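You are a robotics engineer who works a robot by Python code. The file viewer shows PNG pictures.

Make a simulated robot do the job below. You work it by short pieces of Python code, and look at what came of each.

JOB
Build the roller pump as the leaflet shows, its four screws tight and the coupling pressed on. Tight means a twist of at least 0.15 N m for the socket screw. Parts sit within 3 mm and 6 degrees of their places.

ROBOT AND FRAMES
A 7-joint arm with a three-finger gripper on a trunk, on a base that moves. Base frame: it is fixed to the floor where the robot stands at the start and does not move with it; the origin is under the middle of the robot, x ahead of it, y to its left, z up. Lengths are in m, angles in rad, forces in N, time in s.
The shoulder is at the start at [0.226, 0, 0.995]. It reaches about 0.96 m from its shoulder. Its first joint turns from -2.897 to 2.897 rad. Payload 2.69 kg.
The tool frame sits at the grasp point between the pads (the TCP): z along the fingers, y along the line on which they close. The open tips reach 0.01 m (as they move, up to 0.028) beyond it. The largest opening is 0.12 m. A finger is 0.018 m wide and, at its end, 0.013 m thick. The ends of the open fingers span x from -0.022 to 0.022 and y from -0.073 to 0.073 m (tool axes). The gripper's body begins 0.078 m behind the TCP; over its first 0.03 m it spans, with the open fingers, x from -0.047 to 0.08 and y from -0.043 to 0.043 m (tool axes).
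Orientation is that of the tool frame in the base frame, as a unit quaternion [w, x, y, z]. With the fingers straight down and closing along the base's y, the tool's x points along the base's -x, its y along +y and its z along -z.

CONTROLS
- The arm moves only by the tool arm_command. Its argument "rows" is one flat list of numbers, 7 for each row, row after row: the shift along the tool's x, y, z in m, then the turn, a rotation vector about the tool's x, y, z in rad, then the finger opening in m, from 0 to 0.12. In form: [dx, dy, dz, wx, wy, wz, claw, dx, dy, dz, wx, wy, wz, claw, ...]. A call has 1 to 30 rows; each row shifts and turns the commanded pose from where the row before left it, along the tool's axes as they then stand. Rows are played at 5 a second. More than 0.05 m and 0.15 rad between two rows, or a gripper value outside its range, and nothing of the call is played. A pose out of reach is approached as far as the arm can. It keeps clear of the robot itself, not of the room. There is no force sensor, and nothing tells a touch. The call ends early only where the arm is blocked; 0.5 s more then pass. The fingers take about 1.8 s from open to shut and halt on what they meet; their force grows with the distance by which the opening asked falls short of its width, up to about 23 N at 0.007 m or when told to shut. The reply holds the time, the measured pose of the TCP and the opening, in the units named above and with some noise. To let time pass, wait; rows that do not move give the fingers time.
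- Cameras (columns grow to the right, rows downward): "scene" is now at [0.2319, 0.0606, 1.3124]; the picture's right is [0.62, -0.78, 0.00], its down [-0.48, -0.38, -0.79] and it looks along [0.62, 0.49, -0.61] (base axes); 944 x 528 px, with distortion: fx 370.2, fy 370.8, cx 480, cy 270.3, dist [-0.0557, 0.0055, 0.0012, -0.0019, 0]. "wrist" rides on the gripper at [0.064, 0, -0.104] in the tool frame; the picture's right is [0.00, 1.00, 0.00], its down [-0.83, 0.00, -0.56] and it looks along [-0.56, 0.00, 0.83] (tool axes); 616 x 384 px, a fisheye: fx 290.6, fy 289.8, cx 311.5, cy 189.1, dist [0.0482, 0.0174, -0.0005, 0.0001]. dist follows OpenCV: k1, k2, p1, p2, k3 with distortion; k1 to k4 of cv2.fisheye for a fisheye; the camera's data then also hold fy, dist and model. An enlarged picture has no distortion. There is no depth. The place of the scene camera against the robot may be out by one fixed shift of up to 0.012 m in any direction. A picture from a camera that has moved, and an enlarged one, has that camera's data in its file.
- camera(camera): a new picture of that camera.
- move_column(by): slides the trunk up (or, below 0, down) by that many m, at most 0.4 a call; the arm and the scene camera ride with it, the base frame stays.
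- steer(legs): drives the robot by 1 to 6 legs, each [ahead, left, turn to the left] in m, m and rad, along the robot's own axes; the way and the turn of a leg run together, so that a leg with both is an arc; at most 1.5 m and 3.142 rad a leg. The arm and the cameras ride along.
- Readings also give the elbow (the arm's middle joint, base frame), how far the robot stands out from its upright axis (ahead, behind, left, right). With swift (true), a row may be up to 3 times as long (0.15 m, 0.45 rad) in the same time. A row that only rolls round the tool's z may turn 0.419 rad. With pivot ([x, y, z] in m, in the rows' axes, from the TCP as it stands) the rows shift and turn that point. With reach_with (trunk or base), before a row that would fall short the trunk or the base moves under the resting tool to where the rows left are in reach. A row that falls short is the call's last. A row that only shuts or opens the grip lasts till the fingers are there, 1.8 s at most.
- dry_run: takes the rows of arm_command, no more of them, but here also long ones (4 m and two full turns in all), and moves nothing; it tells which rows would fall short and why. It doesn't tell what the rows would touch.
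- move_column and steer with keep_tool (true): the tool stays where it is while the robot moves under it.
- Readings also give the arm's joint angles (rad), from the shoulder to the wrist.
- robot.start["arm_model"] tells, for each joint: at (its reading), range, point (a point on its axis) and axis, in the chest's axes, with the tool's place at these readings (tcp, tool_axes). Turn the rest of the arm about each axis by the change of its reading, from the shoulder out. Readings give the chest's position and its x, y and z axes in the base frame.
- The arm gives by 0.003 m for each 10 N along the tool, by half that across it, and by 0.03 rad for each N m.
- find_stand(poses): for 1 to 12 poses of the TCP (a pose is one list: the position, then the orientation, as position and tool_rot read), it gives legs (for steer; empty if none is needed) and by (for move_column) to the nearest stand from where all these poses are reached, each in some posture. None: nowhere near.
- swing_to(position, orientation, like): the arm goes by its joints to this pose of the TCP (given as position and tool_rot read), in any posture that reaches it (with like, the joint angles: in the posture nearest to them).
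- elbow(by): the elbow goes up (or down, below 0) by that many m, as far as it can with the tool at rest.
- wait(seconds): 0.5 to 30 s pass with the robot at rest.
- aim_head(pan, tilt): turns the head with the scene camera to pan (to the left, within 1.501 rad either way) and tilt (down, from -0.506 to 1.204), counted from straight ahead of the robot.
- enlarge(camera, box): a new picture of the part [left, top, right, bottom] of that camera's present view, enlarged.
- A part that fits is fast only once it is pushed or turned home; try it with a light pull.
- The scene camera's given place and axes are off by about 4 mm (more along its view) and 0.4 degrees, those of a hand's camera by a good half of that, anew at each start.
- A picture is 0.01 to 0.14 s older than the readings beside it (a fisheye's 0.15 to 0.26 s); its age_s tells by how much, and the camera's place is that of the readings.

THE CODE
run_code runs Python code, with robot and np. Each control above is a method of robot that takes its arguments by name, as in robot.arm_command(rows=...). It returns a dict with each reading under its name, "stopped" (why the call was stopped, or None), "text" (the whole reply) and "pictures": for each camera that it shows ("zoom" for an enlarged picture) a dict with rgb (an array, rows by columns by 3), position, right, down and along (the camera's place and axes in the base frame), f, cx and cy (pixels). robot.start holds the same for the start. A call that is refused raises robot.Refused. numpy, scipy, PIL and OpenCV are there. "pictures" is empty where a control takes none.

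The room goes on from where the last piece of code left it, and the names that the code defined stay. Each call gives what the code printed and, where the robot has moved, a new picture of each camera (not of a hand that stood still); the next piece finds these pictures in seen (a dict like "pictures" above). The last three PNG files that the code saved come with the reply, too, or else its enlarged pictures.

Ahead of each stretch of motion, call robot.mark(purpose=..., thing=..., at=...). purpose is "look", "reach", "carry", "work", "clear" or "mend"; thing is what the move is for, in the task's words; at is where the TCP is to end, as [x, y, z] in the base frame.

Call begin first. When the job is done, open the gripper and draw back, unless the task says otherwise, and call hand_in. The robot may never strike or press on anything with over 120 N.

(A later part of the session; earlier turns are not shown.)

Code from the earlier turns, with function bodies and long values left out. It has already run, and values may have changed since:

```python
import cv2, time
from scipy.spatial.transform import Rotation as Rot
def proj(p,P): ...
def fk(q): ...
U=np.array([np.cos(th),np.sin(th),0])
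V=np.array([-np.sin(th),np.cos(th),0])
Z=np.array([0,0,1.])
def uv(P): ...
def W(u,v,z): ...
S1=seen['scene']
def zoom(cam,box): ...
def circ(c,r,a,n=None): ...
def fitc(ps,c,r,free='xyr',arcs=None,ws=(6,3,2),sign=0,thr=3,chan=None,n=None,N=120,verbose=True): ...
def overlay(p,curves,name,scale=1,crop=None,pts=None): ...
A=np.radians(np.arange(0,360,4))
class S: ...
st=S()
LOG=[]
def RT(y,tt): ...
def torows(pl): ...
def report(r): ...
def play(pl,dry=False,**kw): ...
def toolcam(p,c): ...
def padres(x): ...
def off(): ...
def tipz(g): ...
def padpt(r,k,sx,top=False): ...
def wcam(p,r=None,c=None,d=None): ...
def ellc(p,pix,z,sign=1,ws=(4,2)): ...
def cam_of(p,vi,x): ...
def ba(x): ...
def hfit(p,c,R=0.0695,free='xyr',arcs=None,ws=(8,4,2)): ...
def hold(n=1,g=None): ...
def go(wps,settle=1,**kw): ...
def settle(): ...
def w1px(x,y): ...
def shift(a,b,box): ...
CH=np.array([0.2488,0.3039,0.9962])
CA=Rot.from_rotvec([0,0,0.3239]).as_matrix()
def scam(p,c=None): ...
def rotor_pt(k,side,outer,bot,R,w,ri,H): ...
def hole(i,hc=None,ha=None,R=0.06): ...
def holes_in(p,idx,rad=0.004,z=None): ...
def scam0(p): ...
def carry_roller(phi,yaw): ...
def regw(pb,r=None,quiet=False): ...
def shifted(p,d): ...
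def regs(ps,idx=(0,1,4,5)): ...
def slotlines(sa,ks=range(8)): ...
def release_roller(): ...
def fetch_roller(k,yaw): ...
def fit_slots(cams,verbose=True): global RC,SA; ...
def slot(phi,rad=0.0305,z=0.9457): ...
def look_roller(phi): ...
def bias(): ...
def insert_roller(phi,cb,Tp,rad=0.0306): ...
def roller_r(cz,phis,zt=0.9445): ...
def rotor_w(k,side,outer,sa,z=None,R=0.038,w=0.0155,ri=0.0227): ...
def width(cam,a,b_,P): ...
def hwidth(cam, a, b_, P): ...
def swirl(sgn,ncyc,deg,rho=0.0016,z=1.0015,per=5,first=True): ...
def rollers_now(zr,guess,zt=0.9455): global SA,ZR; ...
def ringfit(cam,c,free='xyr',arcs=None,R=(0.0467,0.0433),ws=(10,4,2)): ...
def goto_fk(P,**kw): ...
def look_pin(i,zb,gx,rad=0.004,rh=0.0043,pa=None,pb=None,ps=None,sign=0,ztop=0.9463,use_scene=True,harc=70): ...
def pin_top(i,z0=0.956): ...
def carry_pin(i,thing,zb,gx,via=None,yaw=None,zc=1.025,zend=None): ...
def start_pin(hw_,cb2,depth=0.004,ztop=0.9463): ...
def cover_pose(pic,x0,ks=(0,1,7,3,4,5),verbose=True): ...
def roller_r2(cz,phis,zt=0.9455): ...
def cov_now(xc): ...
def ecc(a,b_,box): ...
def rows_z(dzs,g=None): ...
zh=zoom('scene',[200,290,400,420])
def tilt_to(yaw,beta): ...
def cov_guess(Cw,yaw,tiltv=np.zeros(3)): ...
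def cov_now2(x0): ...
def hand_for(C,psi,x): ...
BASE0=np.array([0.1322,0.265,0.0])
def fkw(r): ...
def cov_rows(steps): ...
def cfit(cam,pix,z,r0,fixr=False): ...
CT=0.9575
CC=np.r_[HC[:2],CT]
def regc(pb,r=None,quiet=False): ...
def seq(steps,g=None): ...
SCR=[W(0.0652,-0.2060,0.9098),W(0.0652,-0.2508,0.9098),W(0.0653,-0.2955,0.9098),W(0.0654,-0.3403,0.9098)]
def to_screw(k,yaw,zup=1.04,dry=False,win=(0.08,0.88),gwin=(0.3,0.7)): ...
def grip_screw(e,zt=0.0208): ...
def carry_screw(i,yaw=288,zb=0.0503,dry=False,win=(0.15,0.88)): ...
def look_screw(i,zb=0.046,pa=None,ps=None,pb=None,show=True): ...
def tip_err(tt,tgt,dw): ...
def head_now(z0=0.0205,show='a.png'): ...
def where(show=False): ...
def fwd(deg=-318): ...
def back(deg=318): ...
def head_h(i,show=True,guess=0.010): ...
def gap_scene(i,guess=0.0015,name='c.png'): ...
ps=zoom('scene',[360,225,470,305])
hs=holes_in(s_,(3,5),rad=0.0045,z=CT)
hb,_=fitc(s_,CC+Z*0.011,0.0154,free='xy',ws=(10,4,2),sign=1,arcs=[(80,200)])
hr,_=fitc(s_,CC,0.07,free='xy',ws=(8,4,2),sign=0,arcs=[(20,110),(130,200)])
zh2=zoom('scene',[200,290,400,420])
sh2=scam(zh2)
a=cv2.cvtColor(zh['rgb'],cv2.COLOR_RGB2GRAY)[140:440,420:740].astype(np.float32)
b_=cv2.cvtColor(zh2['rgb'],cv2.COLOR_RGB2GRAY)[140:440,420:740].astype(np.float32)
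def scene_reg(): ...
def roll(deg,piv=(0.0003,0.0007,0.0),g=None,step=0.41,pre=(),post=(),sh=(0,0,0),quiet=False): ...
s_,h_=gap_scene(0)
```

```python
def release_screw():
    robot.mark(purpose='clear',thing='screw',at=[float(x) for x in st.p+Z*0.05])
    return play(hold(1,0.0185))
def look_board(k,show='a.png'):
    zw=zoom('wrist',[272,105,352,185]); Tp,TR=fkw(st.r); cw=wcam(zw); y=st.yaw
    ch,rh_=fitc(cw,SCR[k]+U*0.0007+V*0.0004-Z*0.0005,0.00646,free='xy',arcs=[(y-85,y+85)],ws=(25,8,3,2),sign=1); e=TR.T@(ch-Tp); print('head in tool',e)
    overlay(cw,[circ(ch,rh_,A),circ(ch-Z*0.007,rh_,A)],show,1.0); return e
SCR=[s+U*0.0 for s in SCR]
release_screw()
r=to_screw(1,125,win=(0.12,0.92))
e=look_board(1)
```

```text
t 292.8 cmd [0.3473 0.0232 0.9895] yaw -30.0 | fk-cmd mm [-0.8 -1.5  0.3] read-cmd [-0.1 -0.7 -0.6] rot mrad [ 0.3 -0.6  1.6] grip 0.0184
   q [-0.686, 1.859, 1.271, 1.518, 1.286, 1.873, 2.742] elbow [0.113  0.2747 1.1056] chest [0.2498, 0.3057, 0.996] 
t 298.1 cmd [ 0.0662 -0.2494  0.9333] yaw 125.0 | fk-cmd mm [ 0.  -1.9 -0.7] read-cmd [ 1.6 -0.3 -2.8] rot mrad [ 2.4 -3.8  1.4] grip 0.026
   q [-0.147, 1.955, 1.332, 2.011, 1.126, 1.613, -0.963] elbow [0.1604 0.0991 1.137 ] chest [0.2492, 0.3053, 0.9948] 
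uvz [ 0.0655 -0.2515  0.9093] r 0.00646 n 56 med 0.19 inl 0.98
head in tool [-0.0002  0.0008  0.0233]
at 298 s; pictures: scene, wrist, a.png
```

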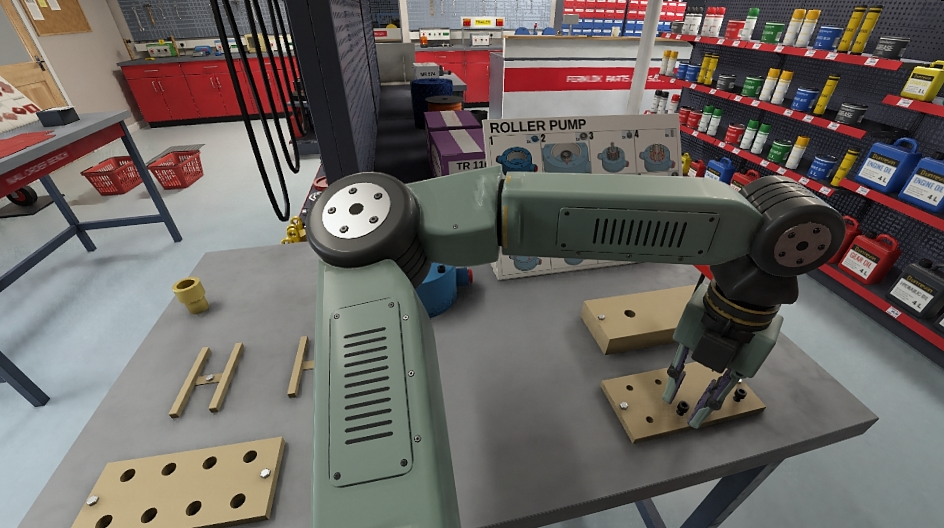

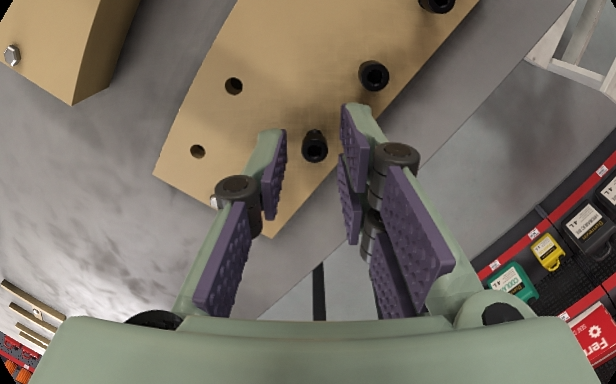

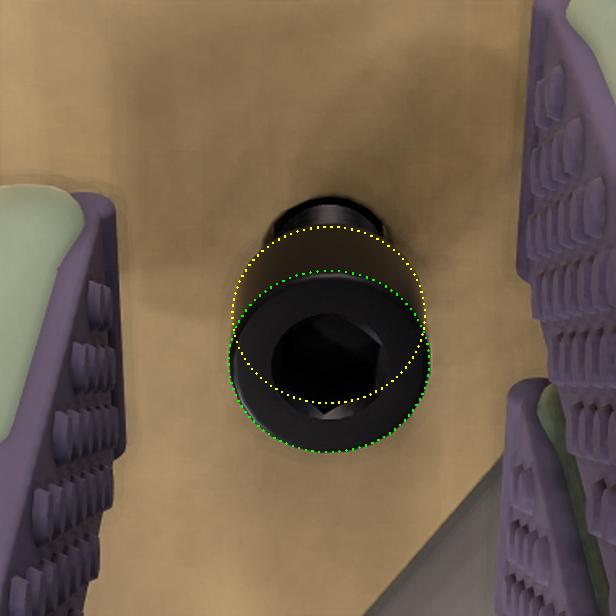

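```python
r=grip_screw(e+np.array([0,0,0.0005]))
assert 0.009<r['grip_width']<0.0145
r=carry_screw(3,yaw=292,zb=0.0490,win=(0.1,0.92)); print([l for l in r['text'].split('\n') if 'allow' in l])
hw_,tip,Tp,dw=look_screw(3,zb=0.047)
```

```text
t 299.4 cmd [ 0.066  -0.2493  0.9303] yaw 125.0 | fk-cmd mm [ 0.5 -2.1 -0.5] read-cmd [ 2.  -1.5 -3.3] rot mrad [ 2.1 -3.1  2.7] grip 0.0115
   q [-0.147, 1.951, 1.337, 2.014, 1.131, 1.609, -0.965] elbow [0.1605 0.0998 1.134 ] chest [0.2492, 0.3053, 0.9949] 
t 305.3 cmd [0.4339 0.1044 1.0085] yaw 292.0 | fk-cmd mm [-1.1 -1.   0.4] read-cmd [-1.1 -0.5 -1. ] rot mrad [ 3.3  0.2 -1.1] grip 0.0115
   q [-0.62, 2.03, 1.576, 1.072, 1.162, 1.782, -2.45] elbow [0.1117 0.2401 1.1538] chest [0.2498, 0.3052, 0.9964] 
["joints allow a turn about the tool's z of: [5.411, -0.524]"]
dw [ 0.54 -0.86 -0.39] hole seen - nominal mm [ 0.56 -0.19  0.  ]
wrist only: tip in tool [-0.0007  0.0009  0.047 ] hole-tip mm [-0.35  1.05 -3.99]
both: tip in tool [-0.0006  0.0009  0.047 ] hole-tip mm [-0.34  1.04 -4.04]
head in tool [0.0001 0.     0.0205]
at 305 s; pictures: scene, wrist, a.png, b.png
```

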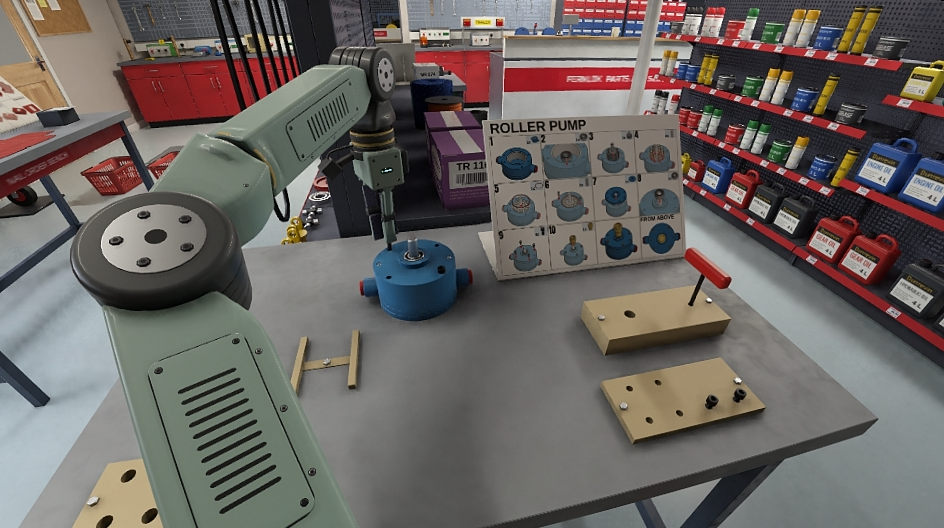

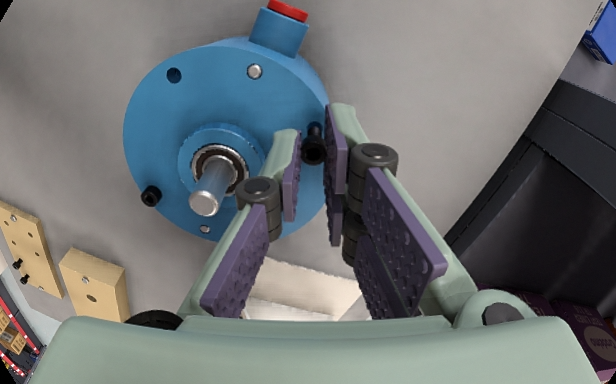

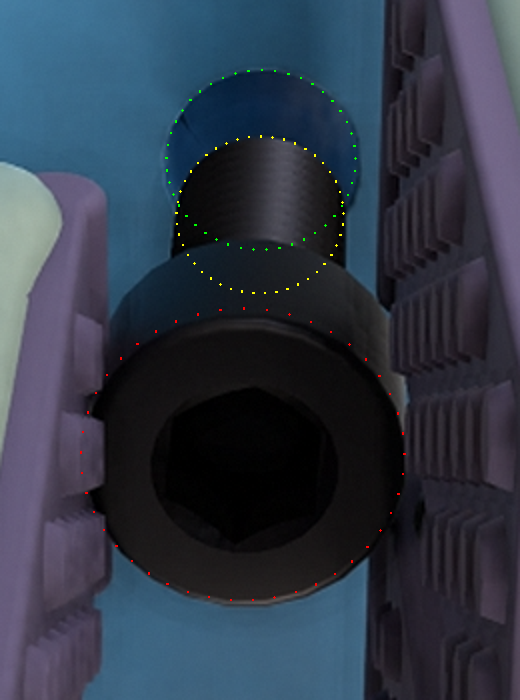

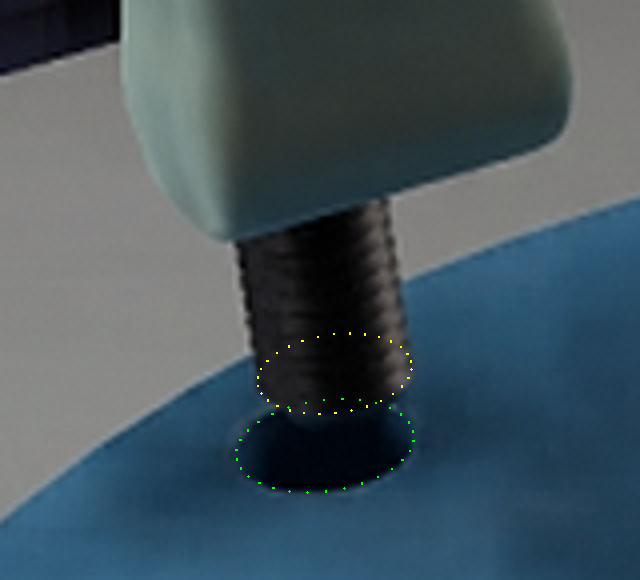

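```python
def insert_screw(hw_,tip,Tp,dw):
    TR=fkw(st.r)[1]; tt=TR.T@(tip-Tp); e=tip_err(tt,hw_,dw)
    play(seq([(e@U*700,e@V*700,-0.8),(0,0,-0.8)]))
    e=tip_err(tt,hw_,dw); print('err',np.round(1e3*np.array([e@U,e@V,e[2]]),2)); assert np.hypot(e@U,e@V)<0.0016
    dz=-e[2]*1e3+14.1+1.2
    play(seq([(e@U*600,e@V*600,-1.0),(0,0,-2),(0,0,-2.5),(0,0,-3.5),(0,0,-(dz-9)*0.45),(0,0,-(dz-9)*0.35),(0,0,-(dz-9)*0.2),(0,0,0),(0,0,0)]))
    e=tip_err(tt,hw_,dw); print('depth',np.round(1e3*np.array([e@U,e@V,e[2]]),2),'pitch',st.r['chest axes'][0][2])
    d,Tq,TR=where(); print('hole in tool',TR.T@(hw_-Tq)); head_now()
insert_screw(hw_,tip,Tp,dw)
s_,h_=gap_scene(3)
```

```text
t 306.0 cmd [0.4337 0.1051 1.0069] yaw 292.0 | fk-cmd mm [-0.8 -2.7 -0.7] read-cmd [-0.5 -1.8 -1.7] rot mrad [ 0.8  1.2 -2.6] grip 0.0115
   q [-0.621, 2.026, 1.576, 1.077, 1.162, 1.778, -2.452] elbow [0.1135 0.2424 1.1557] chest [0.2498, 0.3052, 0.9964] 
err [-0.32  2.15 -1.35]
Traceback (most recent call last):
  File "code155", line 9, in <module>
    insert_screw(hw_,tip,Tp,dw)
    ~~~~~~~~~~~~^^^^^^^^^^^^^^^
  File "code155", line 4, in insert_screw
    e=tip_err(tt,hw_,dw); print('err',np.round(1e3*np.array([e@U,e@V,e[2]]),2)); assert np.hypot(e@U,e@V)<0.0016
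                                                                                        ^^^^^^^^^^^^^^^^^^^^^^^^
AssertionError
at 306 s; pictures: scene, wrist
```

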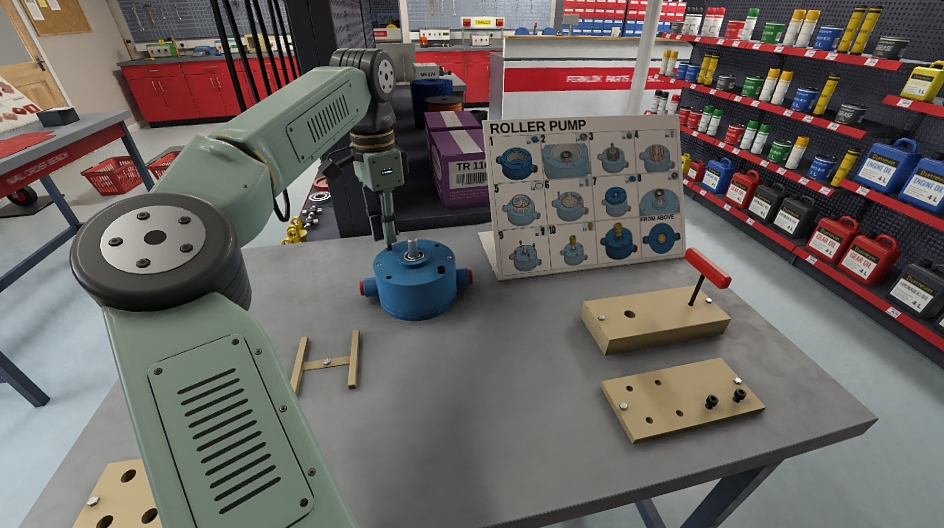

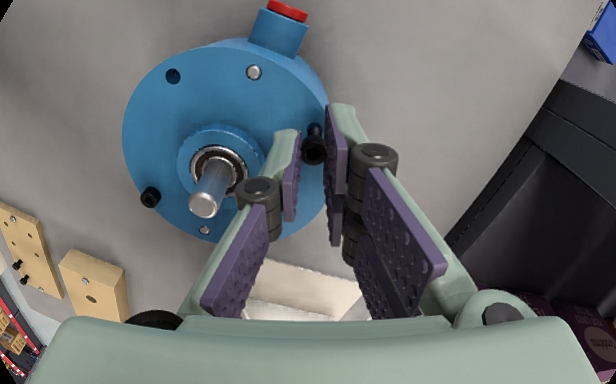

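```python
tt=np.array([-0.0006,0.0009,0.047])
def finish_insert(tt,hw_,dw,tol=0.0009):
    for k in range(2):
        e=tip_err(tt,hw_,dw); print('err',np.round(1e3*np.array([e@U,e@V,e[2]]),2))
        if np.hypot(e@U,e@V)<tol: break
        play(seq([(e@U*700,e@V*700,0),(0,0,0)]))
    e=tip_err(tt,hw_,dw); print('err',np.round(1e3*np.array([e@U,e@V,e[2]]),2)); assert np.hypot(e@U,e@V)<0.0013
    dz=-e[2]*1e3+14.1+1.2
    play(seq([(e@U*600,e@V*600,-1.0),(0,0,-2),(0,0,-2.5),(0,0,-3.5),(0,0,-(dz-9)*0.45),(0,0,-(dz-9)*0.35),(0,0,-(dz-9)*0.2),(0,0,0),(0,0,0)]))
    e=tip_err(tt,hw_,dw); print('depth',np.round(1e3*np.array([e@U,e@V,e[2]]),2),'pitch',st.r['chest axes'][0][2])
    d,Tq,TR=where(); print('hole in tool',TR.T@(hw_-Tq)); head_now()
finish_insert(tt,hw_,dw)
s_,h_=gap_scene(3)
```

```text
err [-0.29  2.12 -1.3 ]
t 306.6 cmd [0.4335 0.1066 1.0069] yaw 292.0 | fk-cmd mm [-1.  -2.3 -1. ] read-cmd [-0.1  0.2 -1.8] rot mrad [ 1.6  1.7 -2.4] grip 0.0115
   q [-0.625, 2.026, 1.576, 1.079, 1.162, 1.778, -2.45] elbow [0.1089 0.2431 1.1521] chest [0.2498, 0.3051, 0.9964] 
err [ 0.14  0.14 -1.03]
err [ 0.14  0.14 -1.03]
t 308.5 cmd [0.4336 0.1067 0.9906] yaw 292.0 | fk-cmd mm [-0.4 -2.3  0.2] read-cmd [-0.1 -1.4  1.2] rot mrad [ 2.6 -2.4 -1.3] grip 0.0115
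   q [-0.639, 1.993, 1.557, 1.115, 1.196, 1.763, -2.471] elbow [0.1157 0.2512 1.1468] chest [0.2489, 0.3055, 0.9977] 
depth [-0.7  -0.   14.16] pitch 0.0002
dw [ 1.07 -0.67  0.87] TCP above cover mm 34.10
hole in tool [-0.0003 -0.0003  0.0341]
head in tool [-0.0002  0.      0.0205]
scene reg [1.85 1.39]
at 309 s; pictures: scene, wrist, a.png, c.png
```

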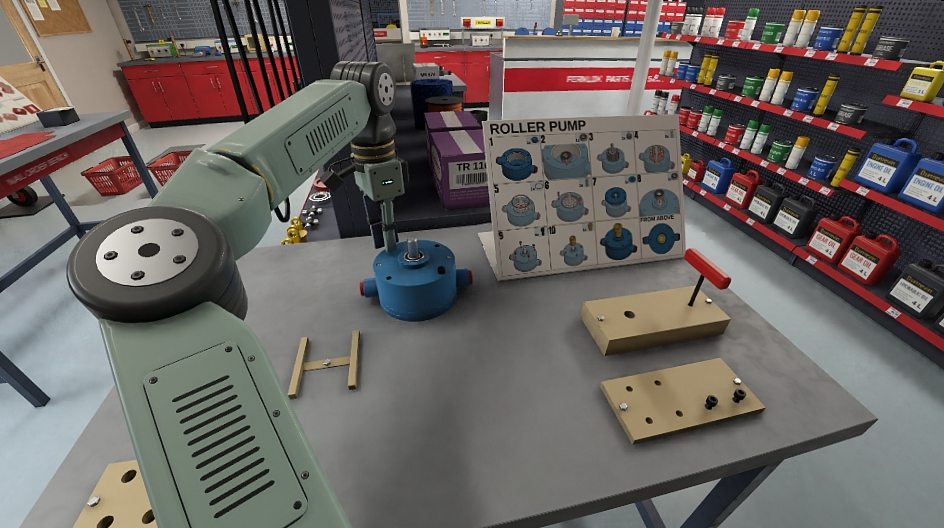

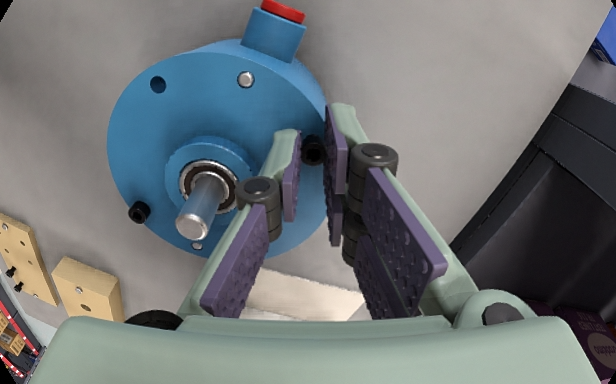

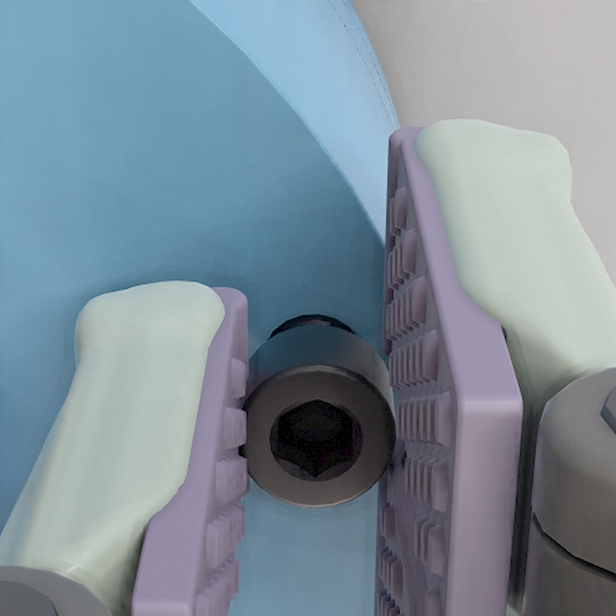

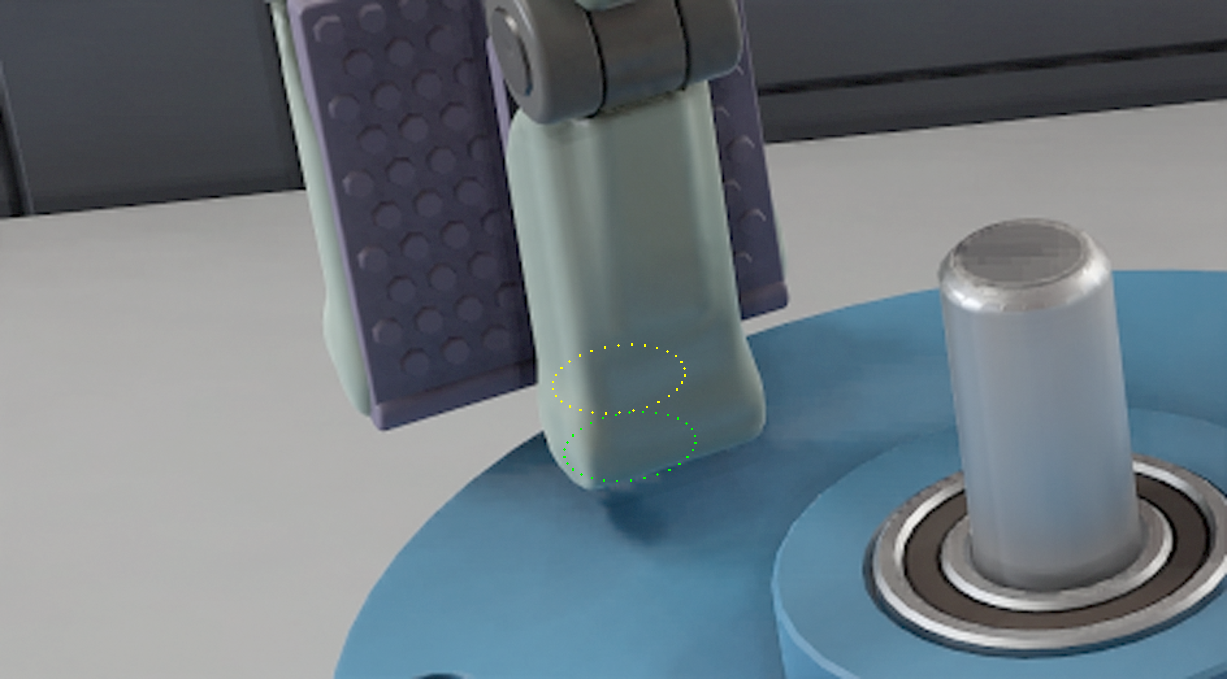

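```python
robot.mark(purpose='work',thing='screw',at=[float(x) for x in st.p])
r=roll(-304,piv=(0.0,0.0003,0),g=0.003,pre=(0.003,0.003),sh=-Z*0.0015,post=(0.003,0.003))
head_h(3); s_,h_=gap_scene(3)
```

```text
t 312.3 cmd [0.4338 0.1065 0.9891] yaw -12.0 | fk-cmd mm [-0.9 -3.6  2.6] read-cmd [-0.4 -2.2  0.4] rot mrad [-3.6 -5.4 -0.8] grip 0.0115
   q [-0.621, 1.847, 1.323, 1.119, 1.419, 1.902, 2.791] elbow [0.1285 0.256  1.1004] chest [0.2488, 0.3047, 0.9966] 
   pitch 0.0001 ["joints allow a turn about the tool's z of: [0.175, -5.76]"]
TCP above cover 32.47 hole in tool [0.001  0.0008 0.0325]
head top edge above cover (wrist) 8.52
scene reg [-0.73  0.91]
at 312 s; pictures: scene, wrist, a.png, c.png
```

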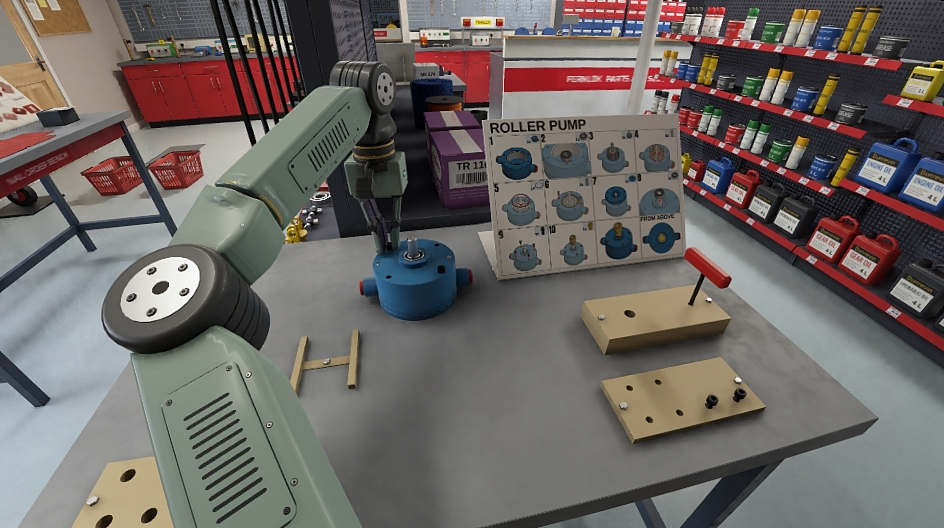

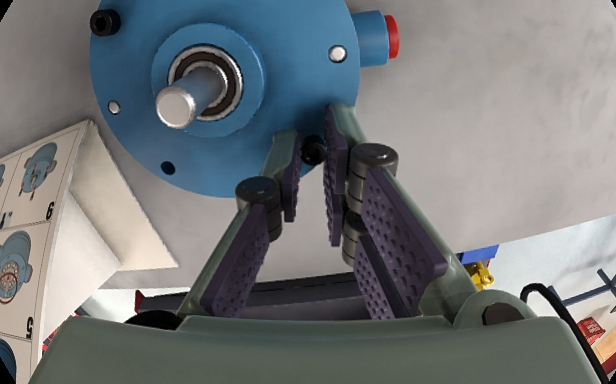

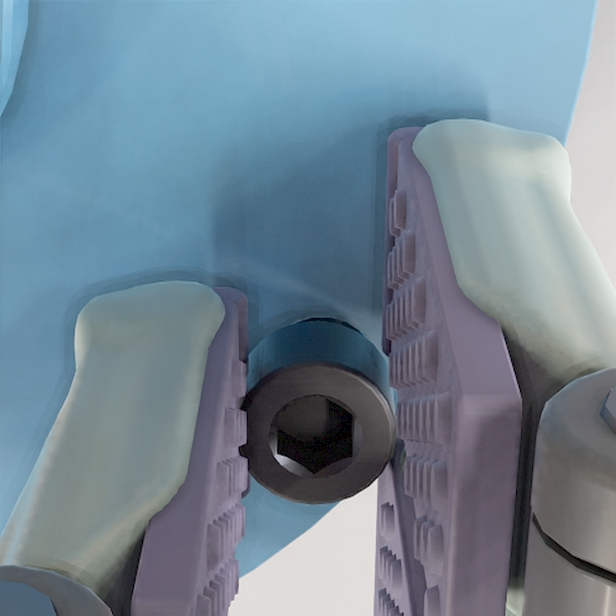

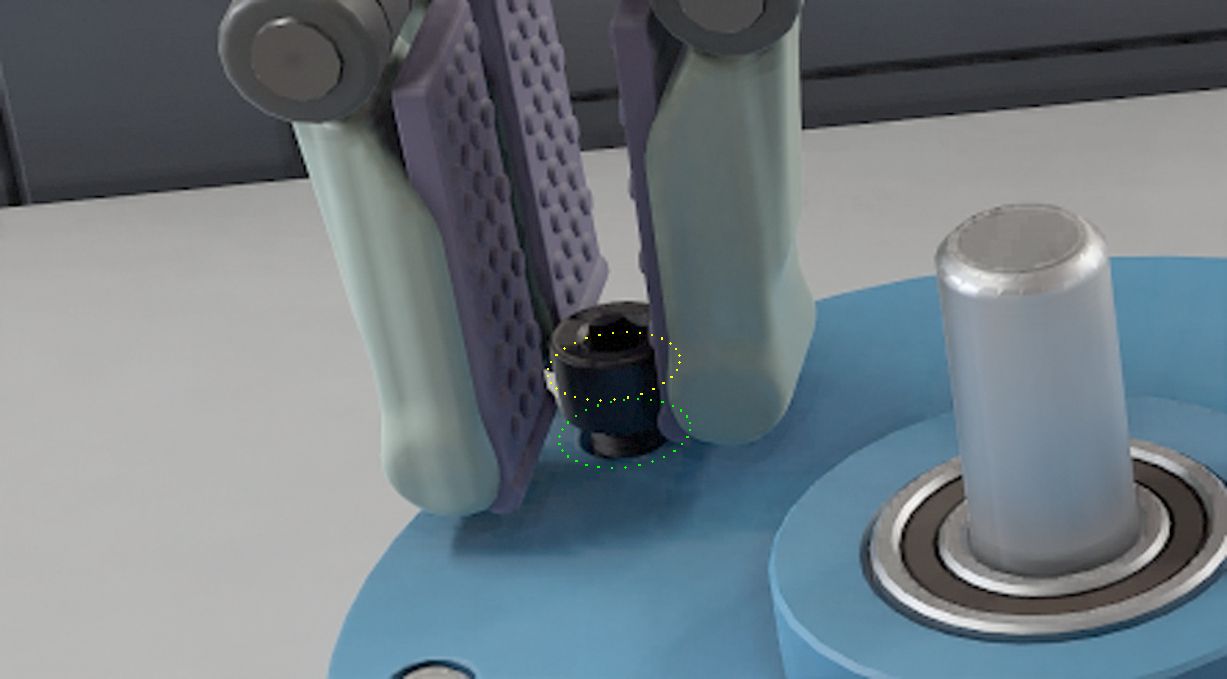

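```python
def stroke(deg,sh=(0,0,0),last=False):
    roll(deg,g=0.0175,pre=(0.0175,0.0175) if np.any(sh) else (0.0175,),sh=sh); return roll(-deg,g=0.003,pre=(0.003,),post=(0.003,) if last else ())
stroke(326,sh=Z*0.0004+V*0.0003); 
print(where()[0]);
stroke(326); r=stroke(326,last=True)
head_h(3); s_,h_=gap_scene(3)
```

```text
t 316.3 cmd [0.4334 0.1069 0.9895] yaw 314.0 | fk-cmd mm [-1.5 -1.7 -2.1] read-cmd [-0.9 -0.2 -0.7] rot mrad [2.  1.3 4.4] grip 0.0179
   q [-0.642, 2.058, 1.667, 1.126, 1.091, 1.698, -2.836] elbow [0.109  0.2456 1.1625] chest [0.2497, 0.3055, 0.9953] 
   pitch -0.0001 ["joints allow a turn about the tool's z of: [5.76, -0.175]"]
t 320.4 cmd [0.4338 0.1068 0.9895] yaw -12.0 | fk-cmd mm [ 0.5 -3.9 -1.6] read-cmd [ 0.7 -4.3 -2.3] rot mrad [-3.3 -2.5 -1.2] grip 0.0114
   q [-0.623, 1.854, 1.344, 1.119, 1.403, 1.888, 2.794] elbow [0.1257 0.2537 1.1011] chest [0.2509, 0.3044, 0.995] 
   pitch -0.0006 ["joints allow a turn about the tool's z of: [0.175, -5.934]"]
dw [ 4.37 -4.91 -1.12] TCP above cover mm 29.29
[ 0.0057 -0.0033 -0.0011]
t 324.2 cmd [0.4334 0.1069 0.9895] yaw 314.0 | fk-cmd mm [-1.8 -1.7 -1.5] read-cmd [-1.1  0.  -2.3] rot mrad [3.2 1.5 8.8] grip 0.0179
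   q [-0.641, 2.068, 1.682, 1.126, 1.077, 1.691, -2.836] elbow [0.1059 0.2467 1.1642] chest [0.2489, 0.3051, 0.9968] 
   pitch 0.0 ["joints allow a turn about the tool's z of: [5.76, -0.175]"]
t 328.3 cmd [0.4338 0.1068 0.9895] yaw -12.0 | fk-cmd mm [ 0.  -4.5 -2.1] read-cmd [ 1.1 -3.7 -3. ] rot mrad [-7.9 -4.7 -4.4] grip 0.0115
   q [-0.628, 1.855, 1.346, 1.126, 1.396, 1.881, 2.794] elbow [0.125  0.2587 1.1025] chest [0.25, 0.3042, 0.9941] 
   pitch -0.0007 ["joints allow a turn about the tool's z of: [0.175, -5.934]"]
t 332.2 cmd [0.4334 0.1069 0.9895] yaw 314.0 | fk-cmd mm [-1.  -2.4  0. ] read-cmd [ 0.  -0.9 -2. ] rot mrad [-0.1  0.9  6.2] grip 0.0181
   q [-0.637, 2.073, 1.689, 1.119, 1.068, 1.689, -2.829] elbow [0.1055 0.2413 1.1639] chest [0.2492, 0.3045, 0.9942] 
   pitch 0.0 ["joints allow a turn about the tool's z of: [5.76, -0.175]"]
t 336.2 cmd [0.4338 0.1068 0.9895] yaw -12.0 | fk-cmd mm [ 0.2 -5.   0.7] read-cmd [ 1.1 -2.6 -2.7] rot mrad [-7.7 -3.1 -1.2] grip 0.0106
   q [-0.621, 1.855, 1.34, 1.115, 1.401, 1.89, 2.794] elbow [0.126  0.2537 1.1035] chest [0.2495, 0.3043, 0.9941] 
   pitch -0.0003 ["joints allow a turn about the tool's z of: [0.175, -5.934]"]
TCP above cover 30.02 hole in tool [0.0048 0.0036 0.03  ]
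head top edge above cover (wrist) 10.99
scene reg [-1.87  0.42]
at 336 s; pictures: scene, wrist, a.png, c.png
```

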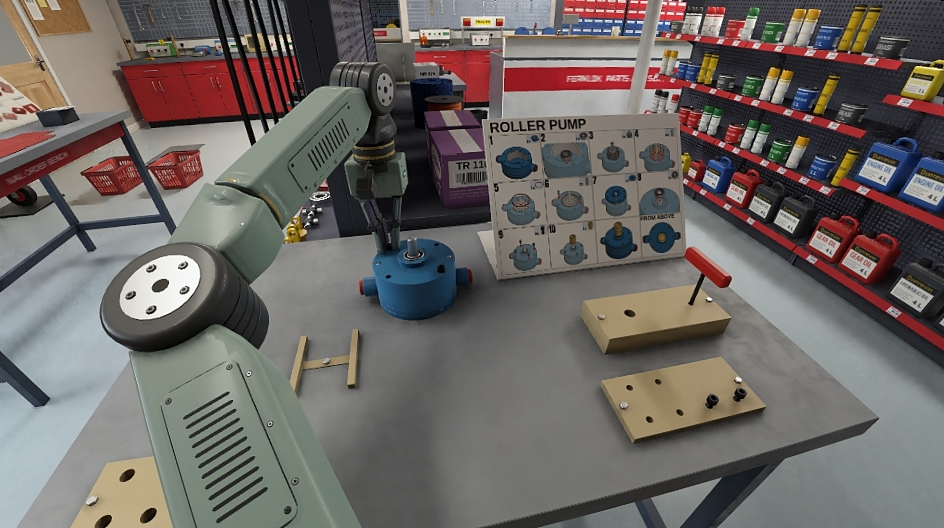

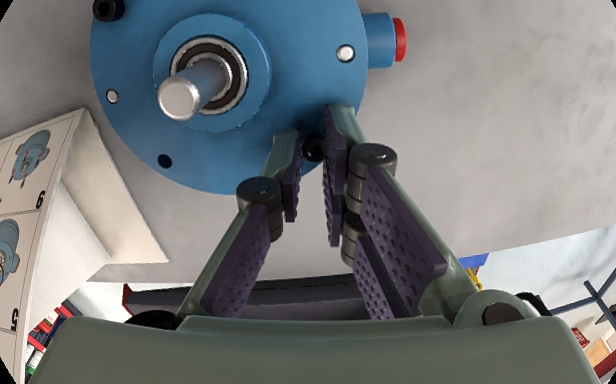

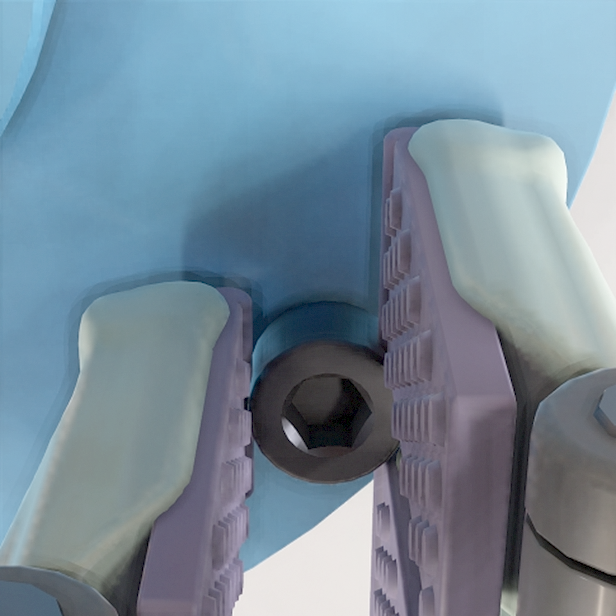

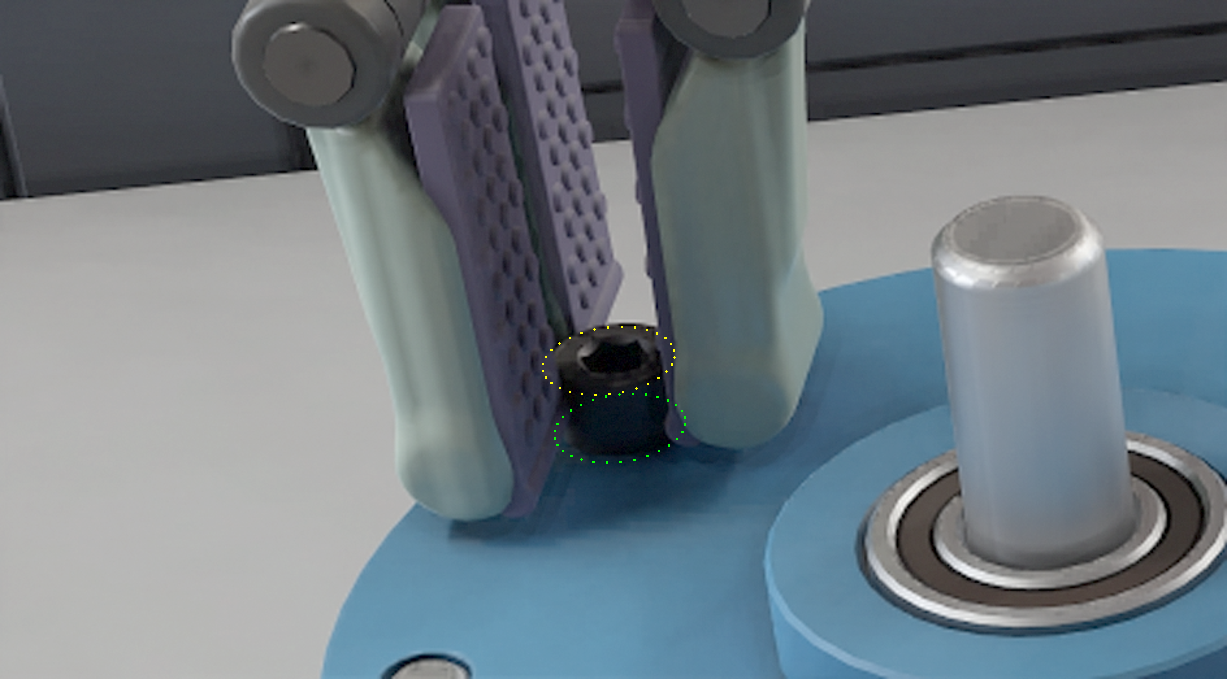

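```python
release_screw()
r=to_screw(2,130,zup=1.045,win=(0.12,0.92))
e=look_board(2)
```

```text
t 336.9 cmd [0.4338 0.1068 0.9895] yaw -12.0 | fk-cmd mm [-1.3 -1.6  0.6] read-cmd [ 0.2 -0.1 -1.1] rot mrad [1.6 2.2 2.5] grip 0.0181
   q [-0.623, 1.857, 1.344, 1.115, 1.403, 1.897, 2.794] elbow [0.1279 0.2537 1.1009] chest [0.2492, 0.3046, 0.9942] 
t 341.8 cmd [ 0.0662 -0.2941  0.9333] yaw 130.0 | fk-cmd mm [-0.4 -3.5 -2.3] read-cmd [ 0.1 -3.8 -1.1] rot mrad [ 2.9 -3.7  5.6] grip 0.026
   q [0.0, 1.913, 1.363, 1.885, 1.183, 1.656, -1.072] elbow [0.1656 0.0486 1.1222] chest [0.2495, 0.3059, 0.9966] 
uvz [ 0.0663 -0.2973  0.9093] r 0.00646 n 56 med 0.32 inl 0.82
head in tool [ 0.0001 -0.0003  0.0217]
at 342 s; pictures: scene, wrist, a.png
```

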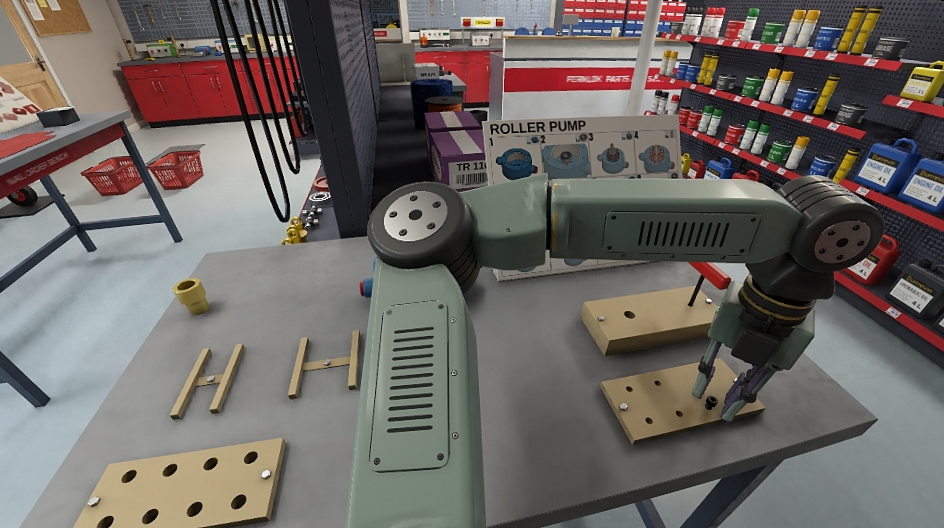

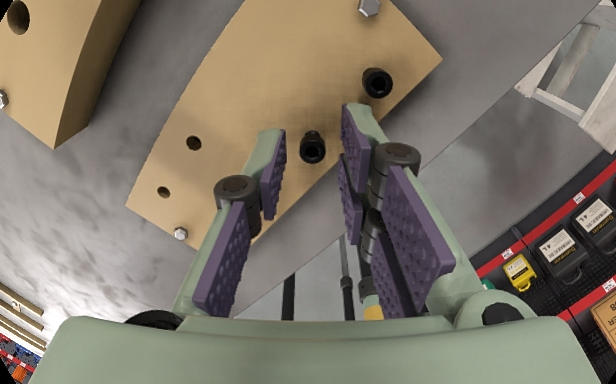

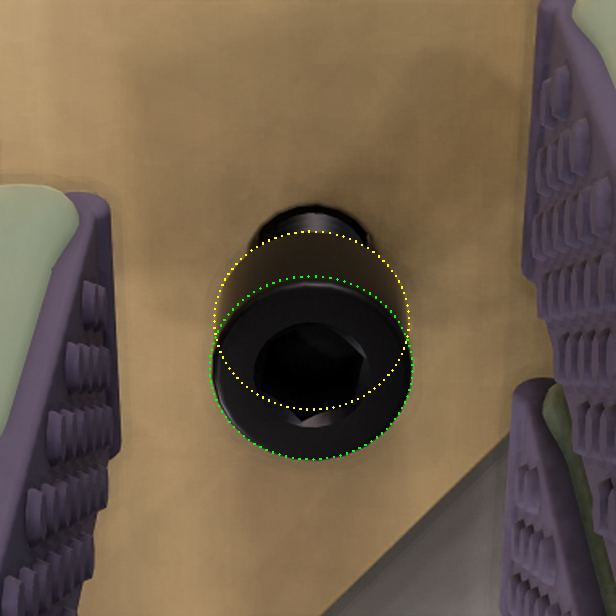

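```python
def fkw(r):
    p,R,pts=fk(np.array(r['joint angles'])); P,Rr=CH+CA@p+Z*0.8*(r['chest position'][2]-0.9962), CA@R
    ca=np.array(r['chest axes'])
    w_=np.cross(Z,-(ca[0][2]*ca[0]+ca[1][2]*ca[1])*[1,1,0])
    Q=Rot.from_rotvec(w_).as_matrix()
    return BASE0+Q@(P-BASE0), Q@Rr
SCR=[np.r_[s[:2],0.9086] for s in SCR]
e=look_board(2)
r=grip_screw(e)
assert 0.009<r['grip_width']<0.0145
r=carry_screw(2,yaw=295,zb=0.0495,win=(0.1,0.92)); print([l for l in r['text'].split('\n') if 'allow' in l])
hw_,tip,Tp,dw=look_screw(2,zb=0.047)
```

```text
uvz [ 0.0657 -0.2967  0.9081] r 0.00646 n 56 med 0.17 inl 1.00
head in tool [-0.0007 -0.0003  0.0233]
t 343.1 cmd [ 0.0666 -0.2928  0.9308] yaw 130.0 | fk-cmd mm [-0.2 -3.1 -2.1] read-cmd [ 0.2 -2.1 -0.9] rot mrad [ 2.8 -3.8  5.1] grip 0.0115
   q [-0.005, 1.909, 1.365, 1.892, 1.187, 1.653, -1.072] elbow [0.1651 0.0522 1.1246] chest [0.2495, 0.3059, 0.9966] 
t 348.8 cmd [0.4318 0.0195 1.009 ] yaw 295.0 | fk-cmd mm [ 0. -2. -1.] read-cmd [ 1.2  0.2 -1.2] rot mrad [ 4.4 -3.  -3.7] grip 0.0115
   q [-0.473, 2.047, 1.611, 1.065, 1.136, 1.763, -2.63] elbow [0.1272 0.1989 1.1594] chest [0.2504, 0.3048, 0.9962] 
["joints allow a turn about the tool's z of: [5.585, -0.349]"]
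dw [ 0.83 -0.27 -0.04] hole seen - nominal mm [ 0.29 -0.    0.  ]
wrist only: tip in tool [0.0001 0.001  0.047 ] hole-tip mm [-1.9   0.9  -3.51]
both: tip in tool [-0.0001  0.001   0.0477] hole-tip mm [-2.01  1.11 -2.86]
head in tool [0.0006 0.0005 0.0205]
at 349 s; pictures: scene, wrist, a.png, b.png
```

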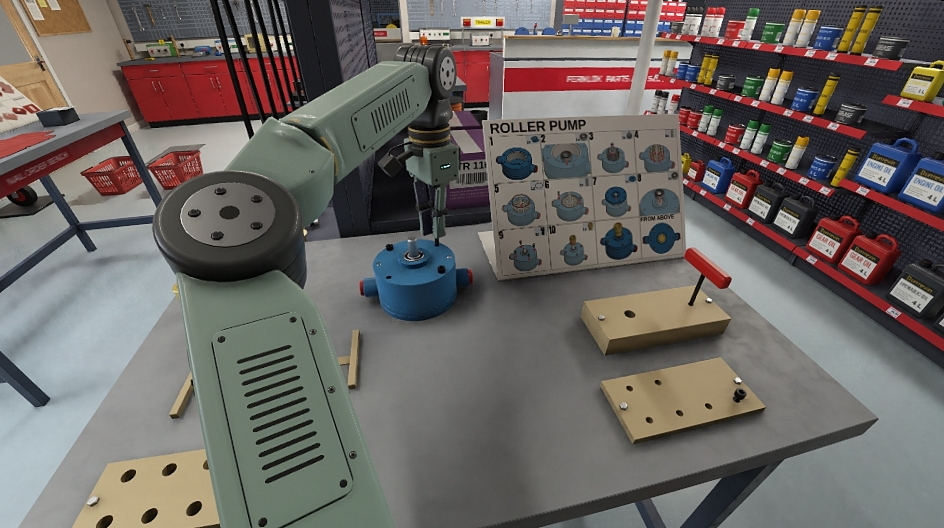

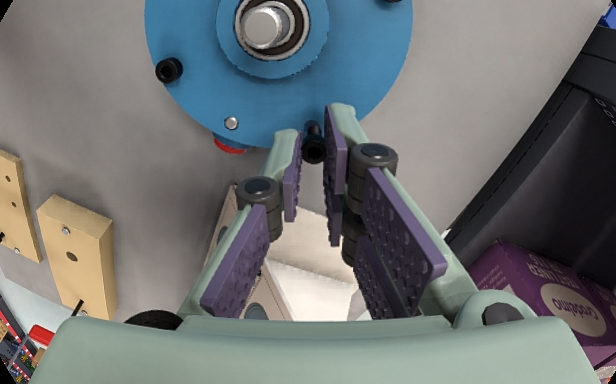

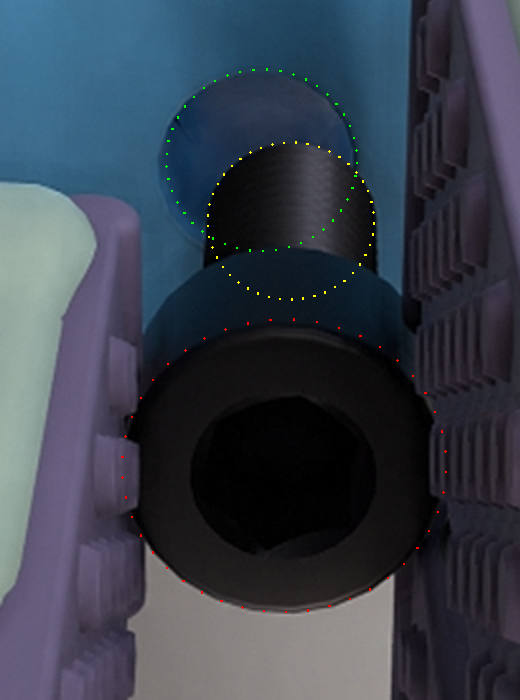

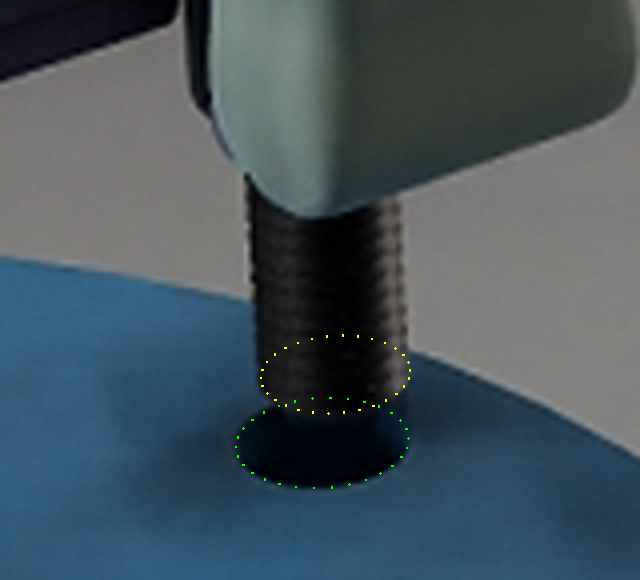

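```python
tt=np.array([0.0,0.0011,0.0474])
finish_insert(tt,hw_,dw)
```

```text
err [-2.08  0.92 -3.11]
t 349.5 cmd [0.4304 0.0202 1.009 ] yaw 295.0 | fk-cmd mm [-0.5 -2.7 -0.5] read-cmd [ 1. -2. -0.] rot mrad [ 4.  -3.9 -2.5] grip 0.0115
   q [-0.48, 2.049, 1.607, 1.077, 1.134, 1.761, -2.637] elbow [0.1311 0.1966 1.1624] chest [0.2504, 0.3048, 0.9962] 
err [-0.16  0.95 -3.58]
t 350.1 cmd [0.4303 0.0209 1.009 ] yaw 295.0 | fk-cmd mm [ 0.2 -1.7 -0.2] read-cmd [ 0.5 -0.9 -1.2] rot mrad [ 3.3 -4.4 -1.8] grip 0.0115
   q [-0.482, 2.049, 1.607, 1.075, 1.134, 1.761, -2.634] elbow [0.1302 0.2022 1.1594] chest [0.2504, 0.3049, 0.9962] 
err [-0.71 -0.64 -3.87]
t 351.9 cmd [0.4298 0.0205 0.9898] yaw 295.0 | fk-cmd mm [ 0.5 -2.2  3.3] read-cmd [ 1.8 -0.   2.1] rot mrad [ 3.3 -9.1 -1.9] grip 0.0115
   q [-0.496, 2.032, 1.614, 1.115, 1.143, 1.728, -2.651] elbow [0.1282 0.2069 1.1546] chest [0.2499, 0.3048, 0.9964] 
depth [-0.82  0.23 11.8 ] pitch 0.0007
dw [ 0.73 -0.5  -0.89] TCP above cover mm 34.74
hole in tool [0.0007 0.0008 0.0347]
head in tool [0.0006 0.0007 0.0205]
at 352 s; pictures: scene, wrist, a.png
```

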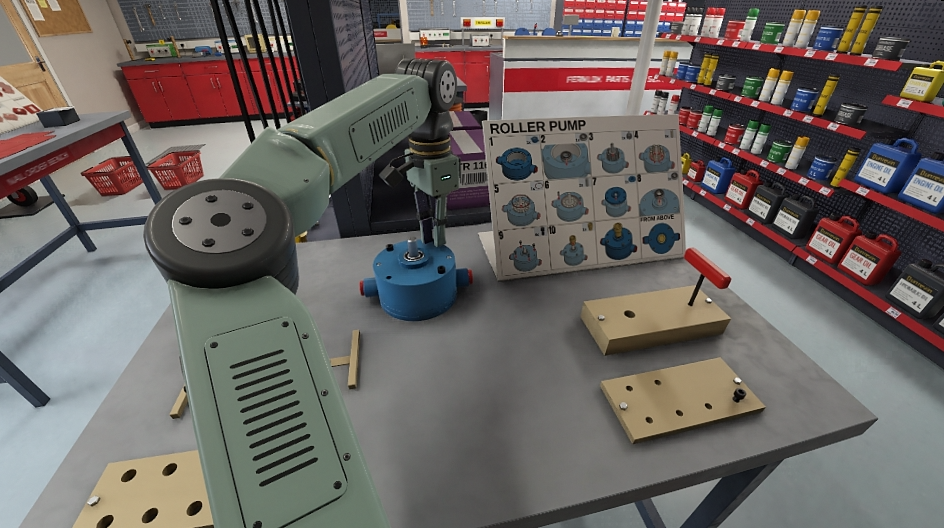

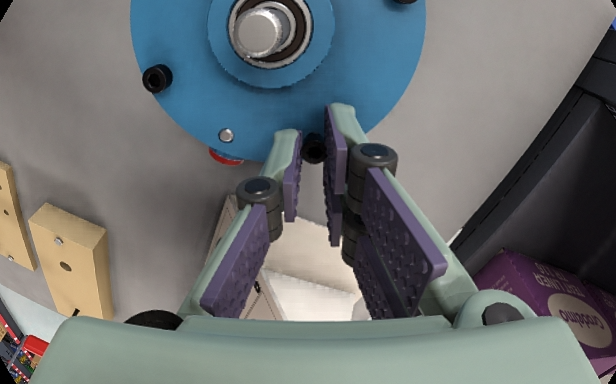

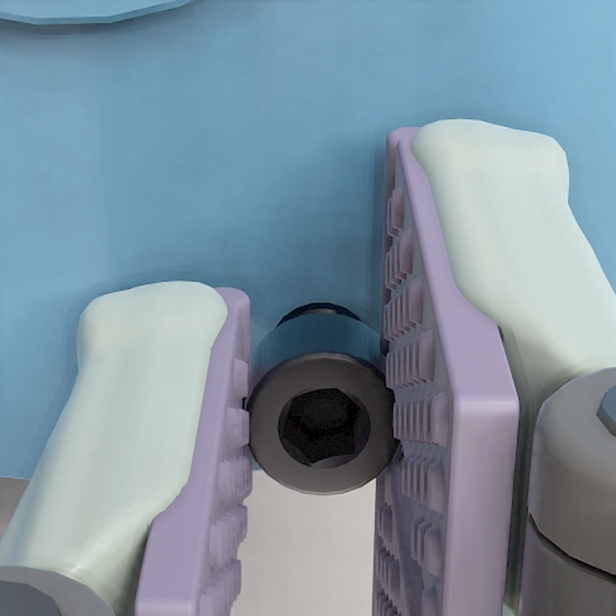

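```python
robot.mark(purpose='work',thing='screw',at=[float(x) for x in st.p])
r=roll(-314,piv=(0.0004,0.0007,0),g=0.003,post=(0.003,0.003))
head_h(2); s_,h_=gap_scene(2)
```

```text
t 355.4 cmd [0.4304 0.0203 0.9898] yaw -19.0 | fk-cmd mm [ 0.9 -2.6  1.4] read-cmd [ 0.5 -1.9  0.8] rot mrad [-0.4 -8.   4.1] grip 0.0112
   q [-0.478, 1.855, 1.339, 1.114, 1.412, 1.892, 2.772] elbow [0.1483 0.2102 1.1049] chest [0.2501, 0.3048, 0.9965] 
   pitch 0.0003 ["joints allow a turn about the tool's z of: [0.175, -5.76]"]
TCP above cover 33.73 hole in tool [0.0012 0.0021 0.0337]
head top edge above cover (wrist) 12.68
scene reg [0.94 1.37]
at 355 s; pictures: scene, wrist, a.png, c.png
```

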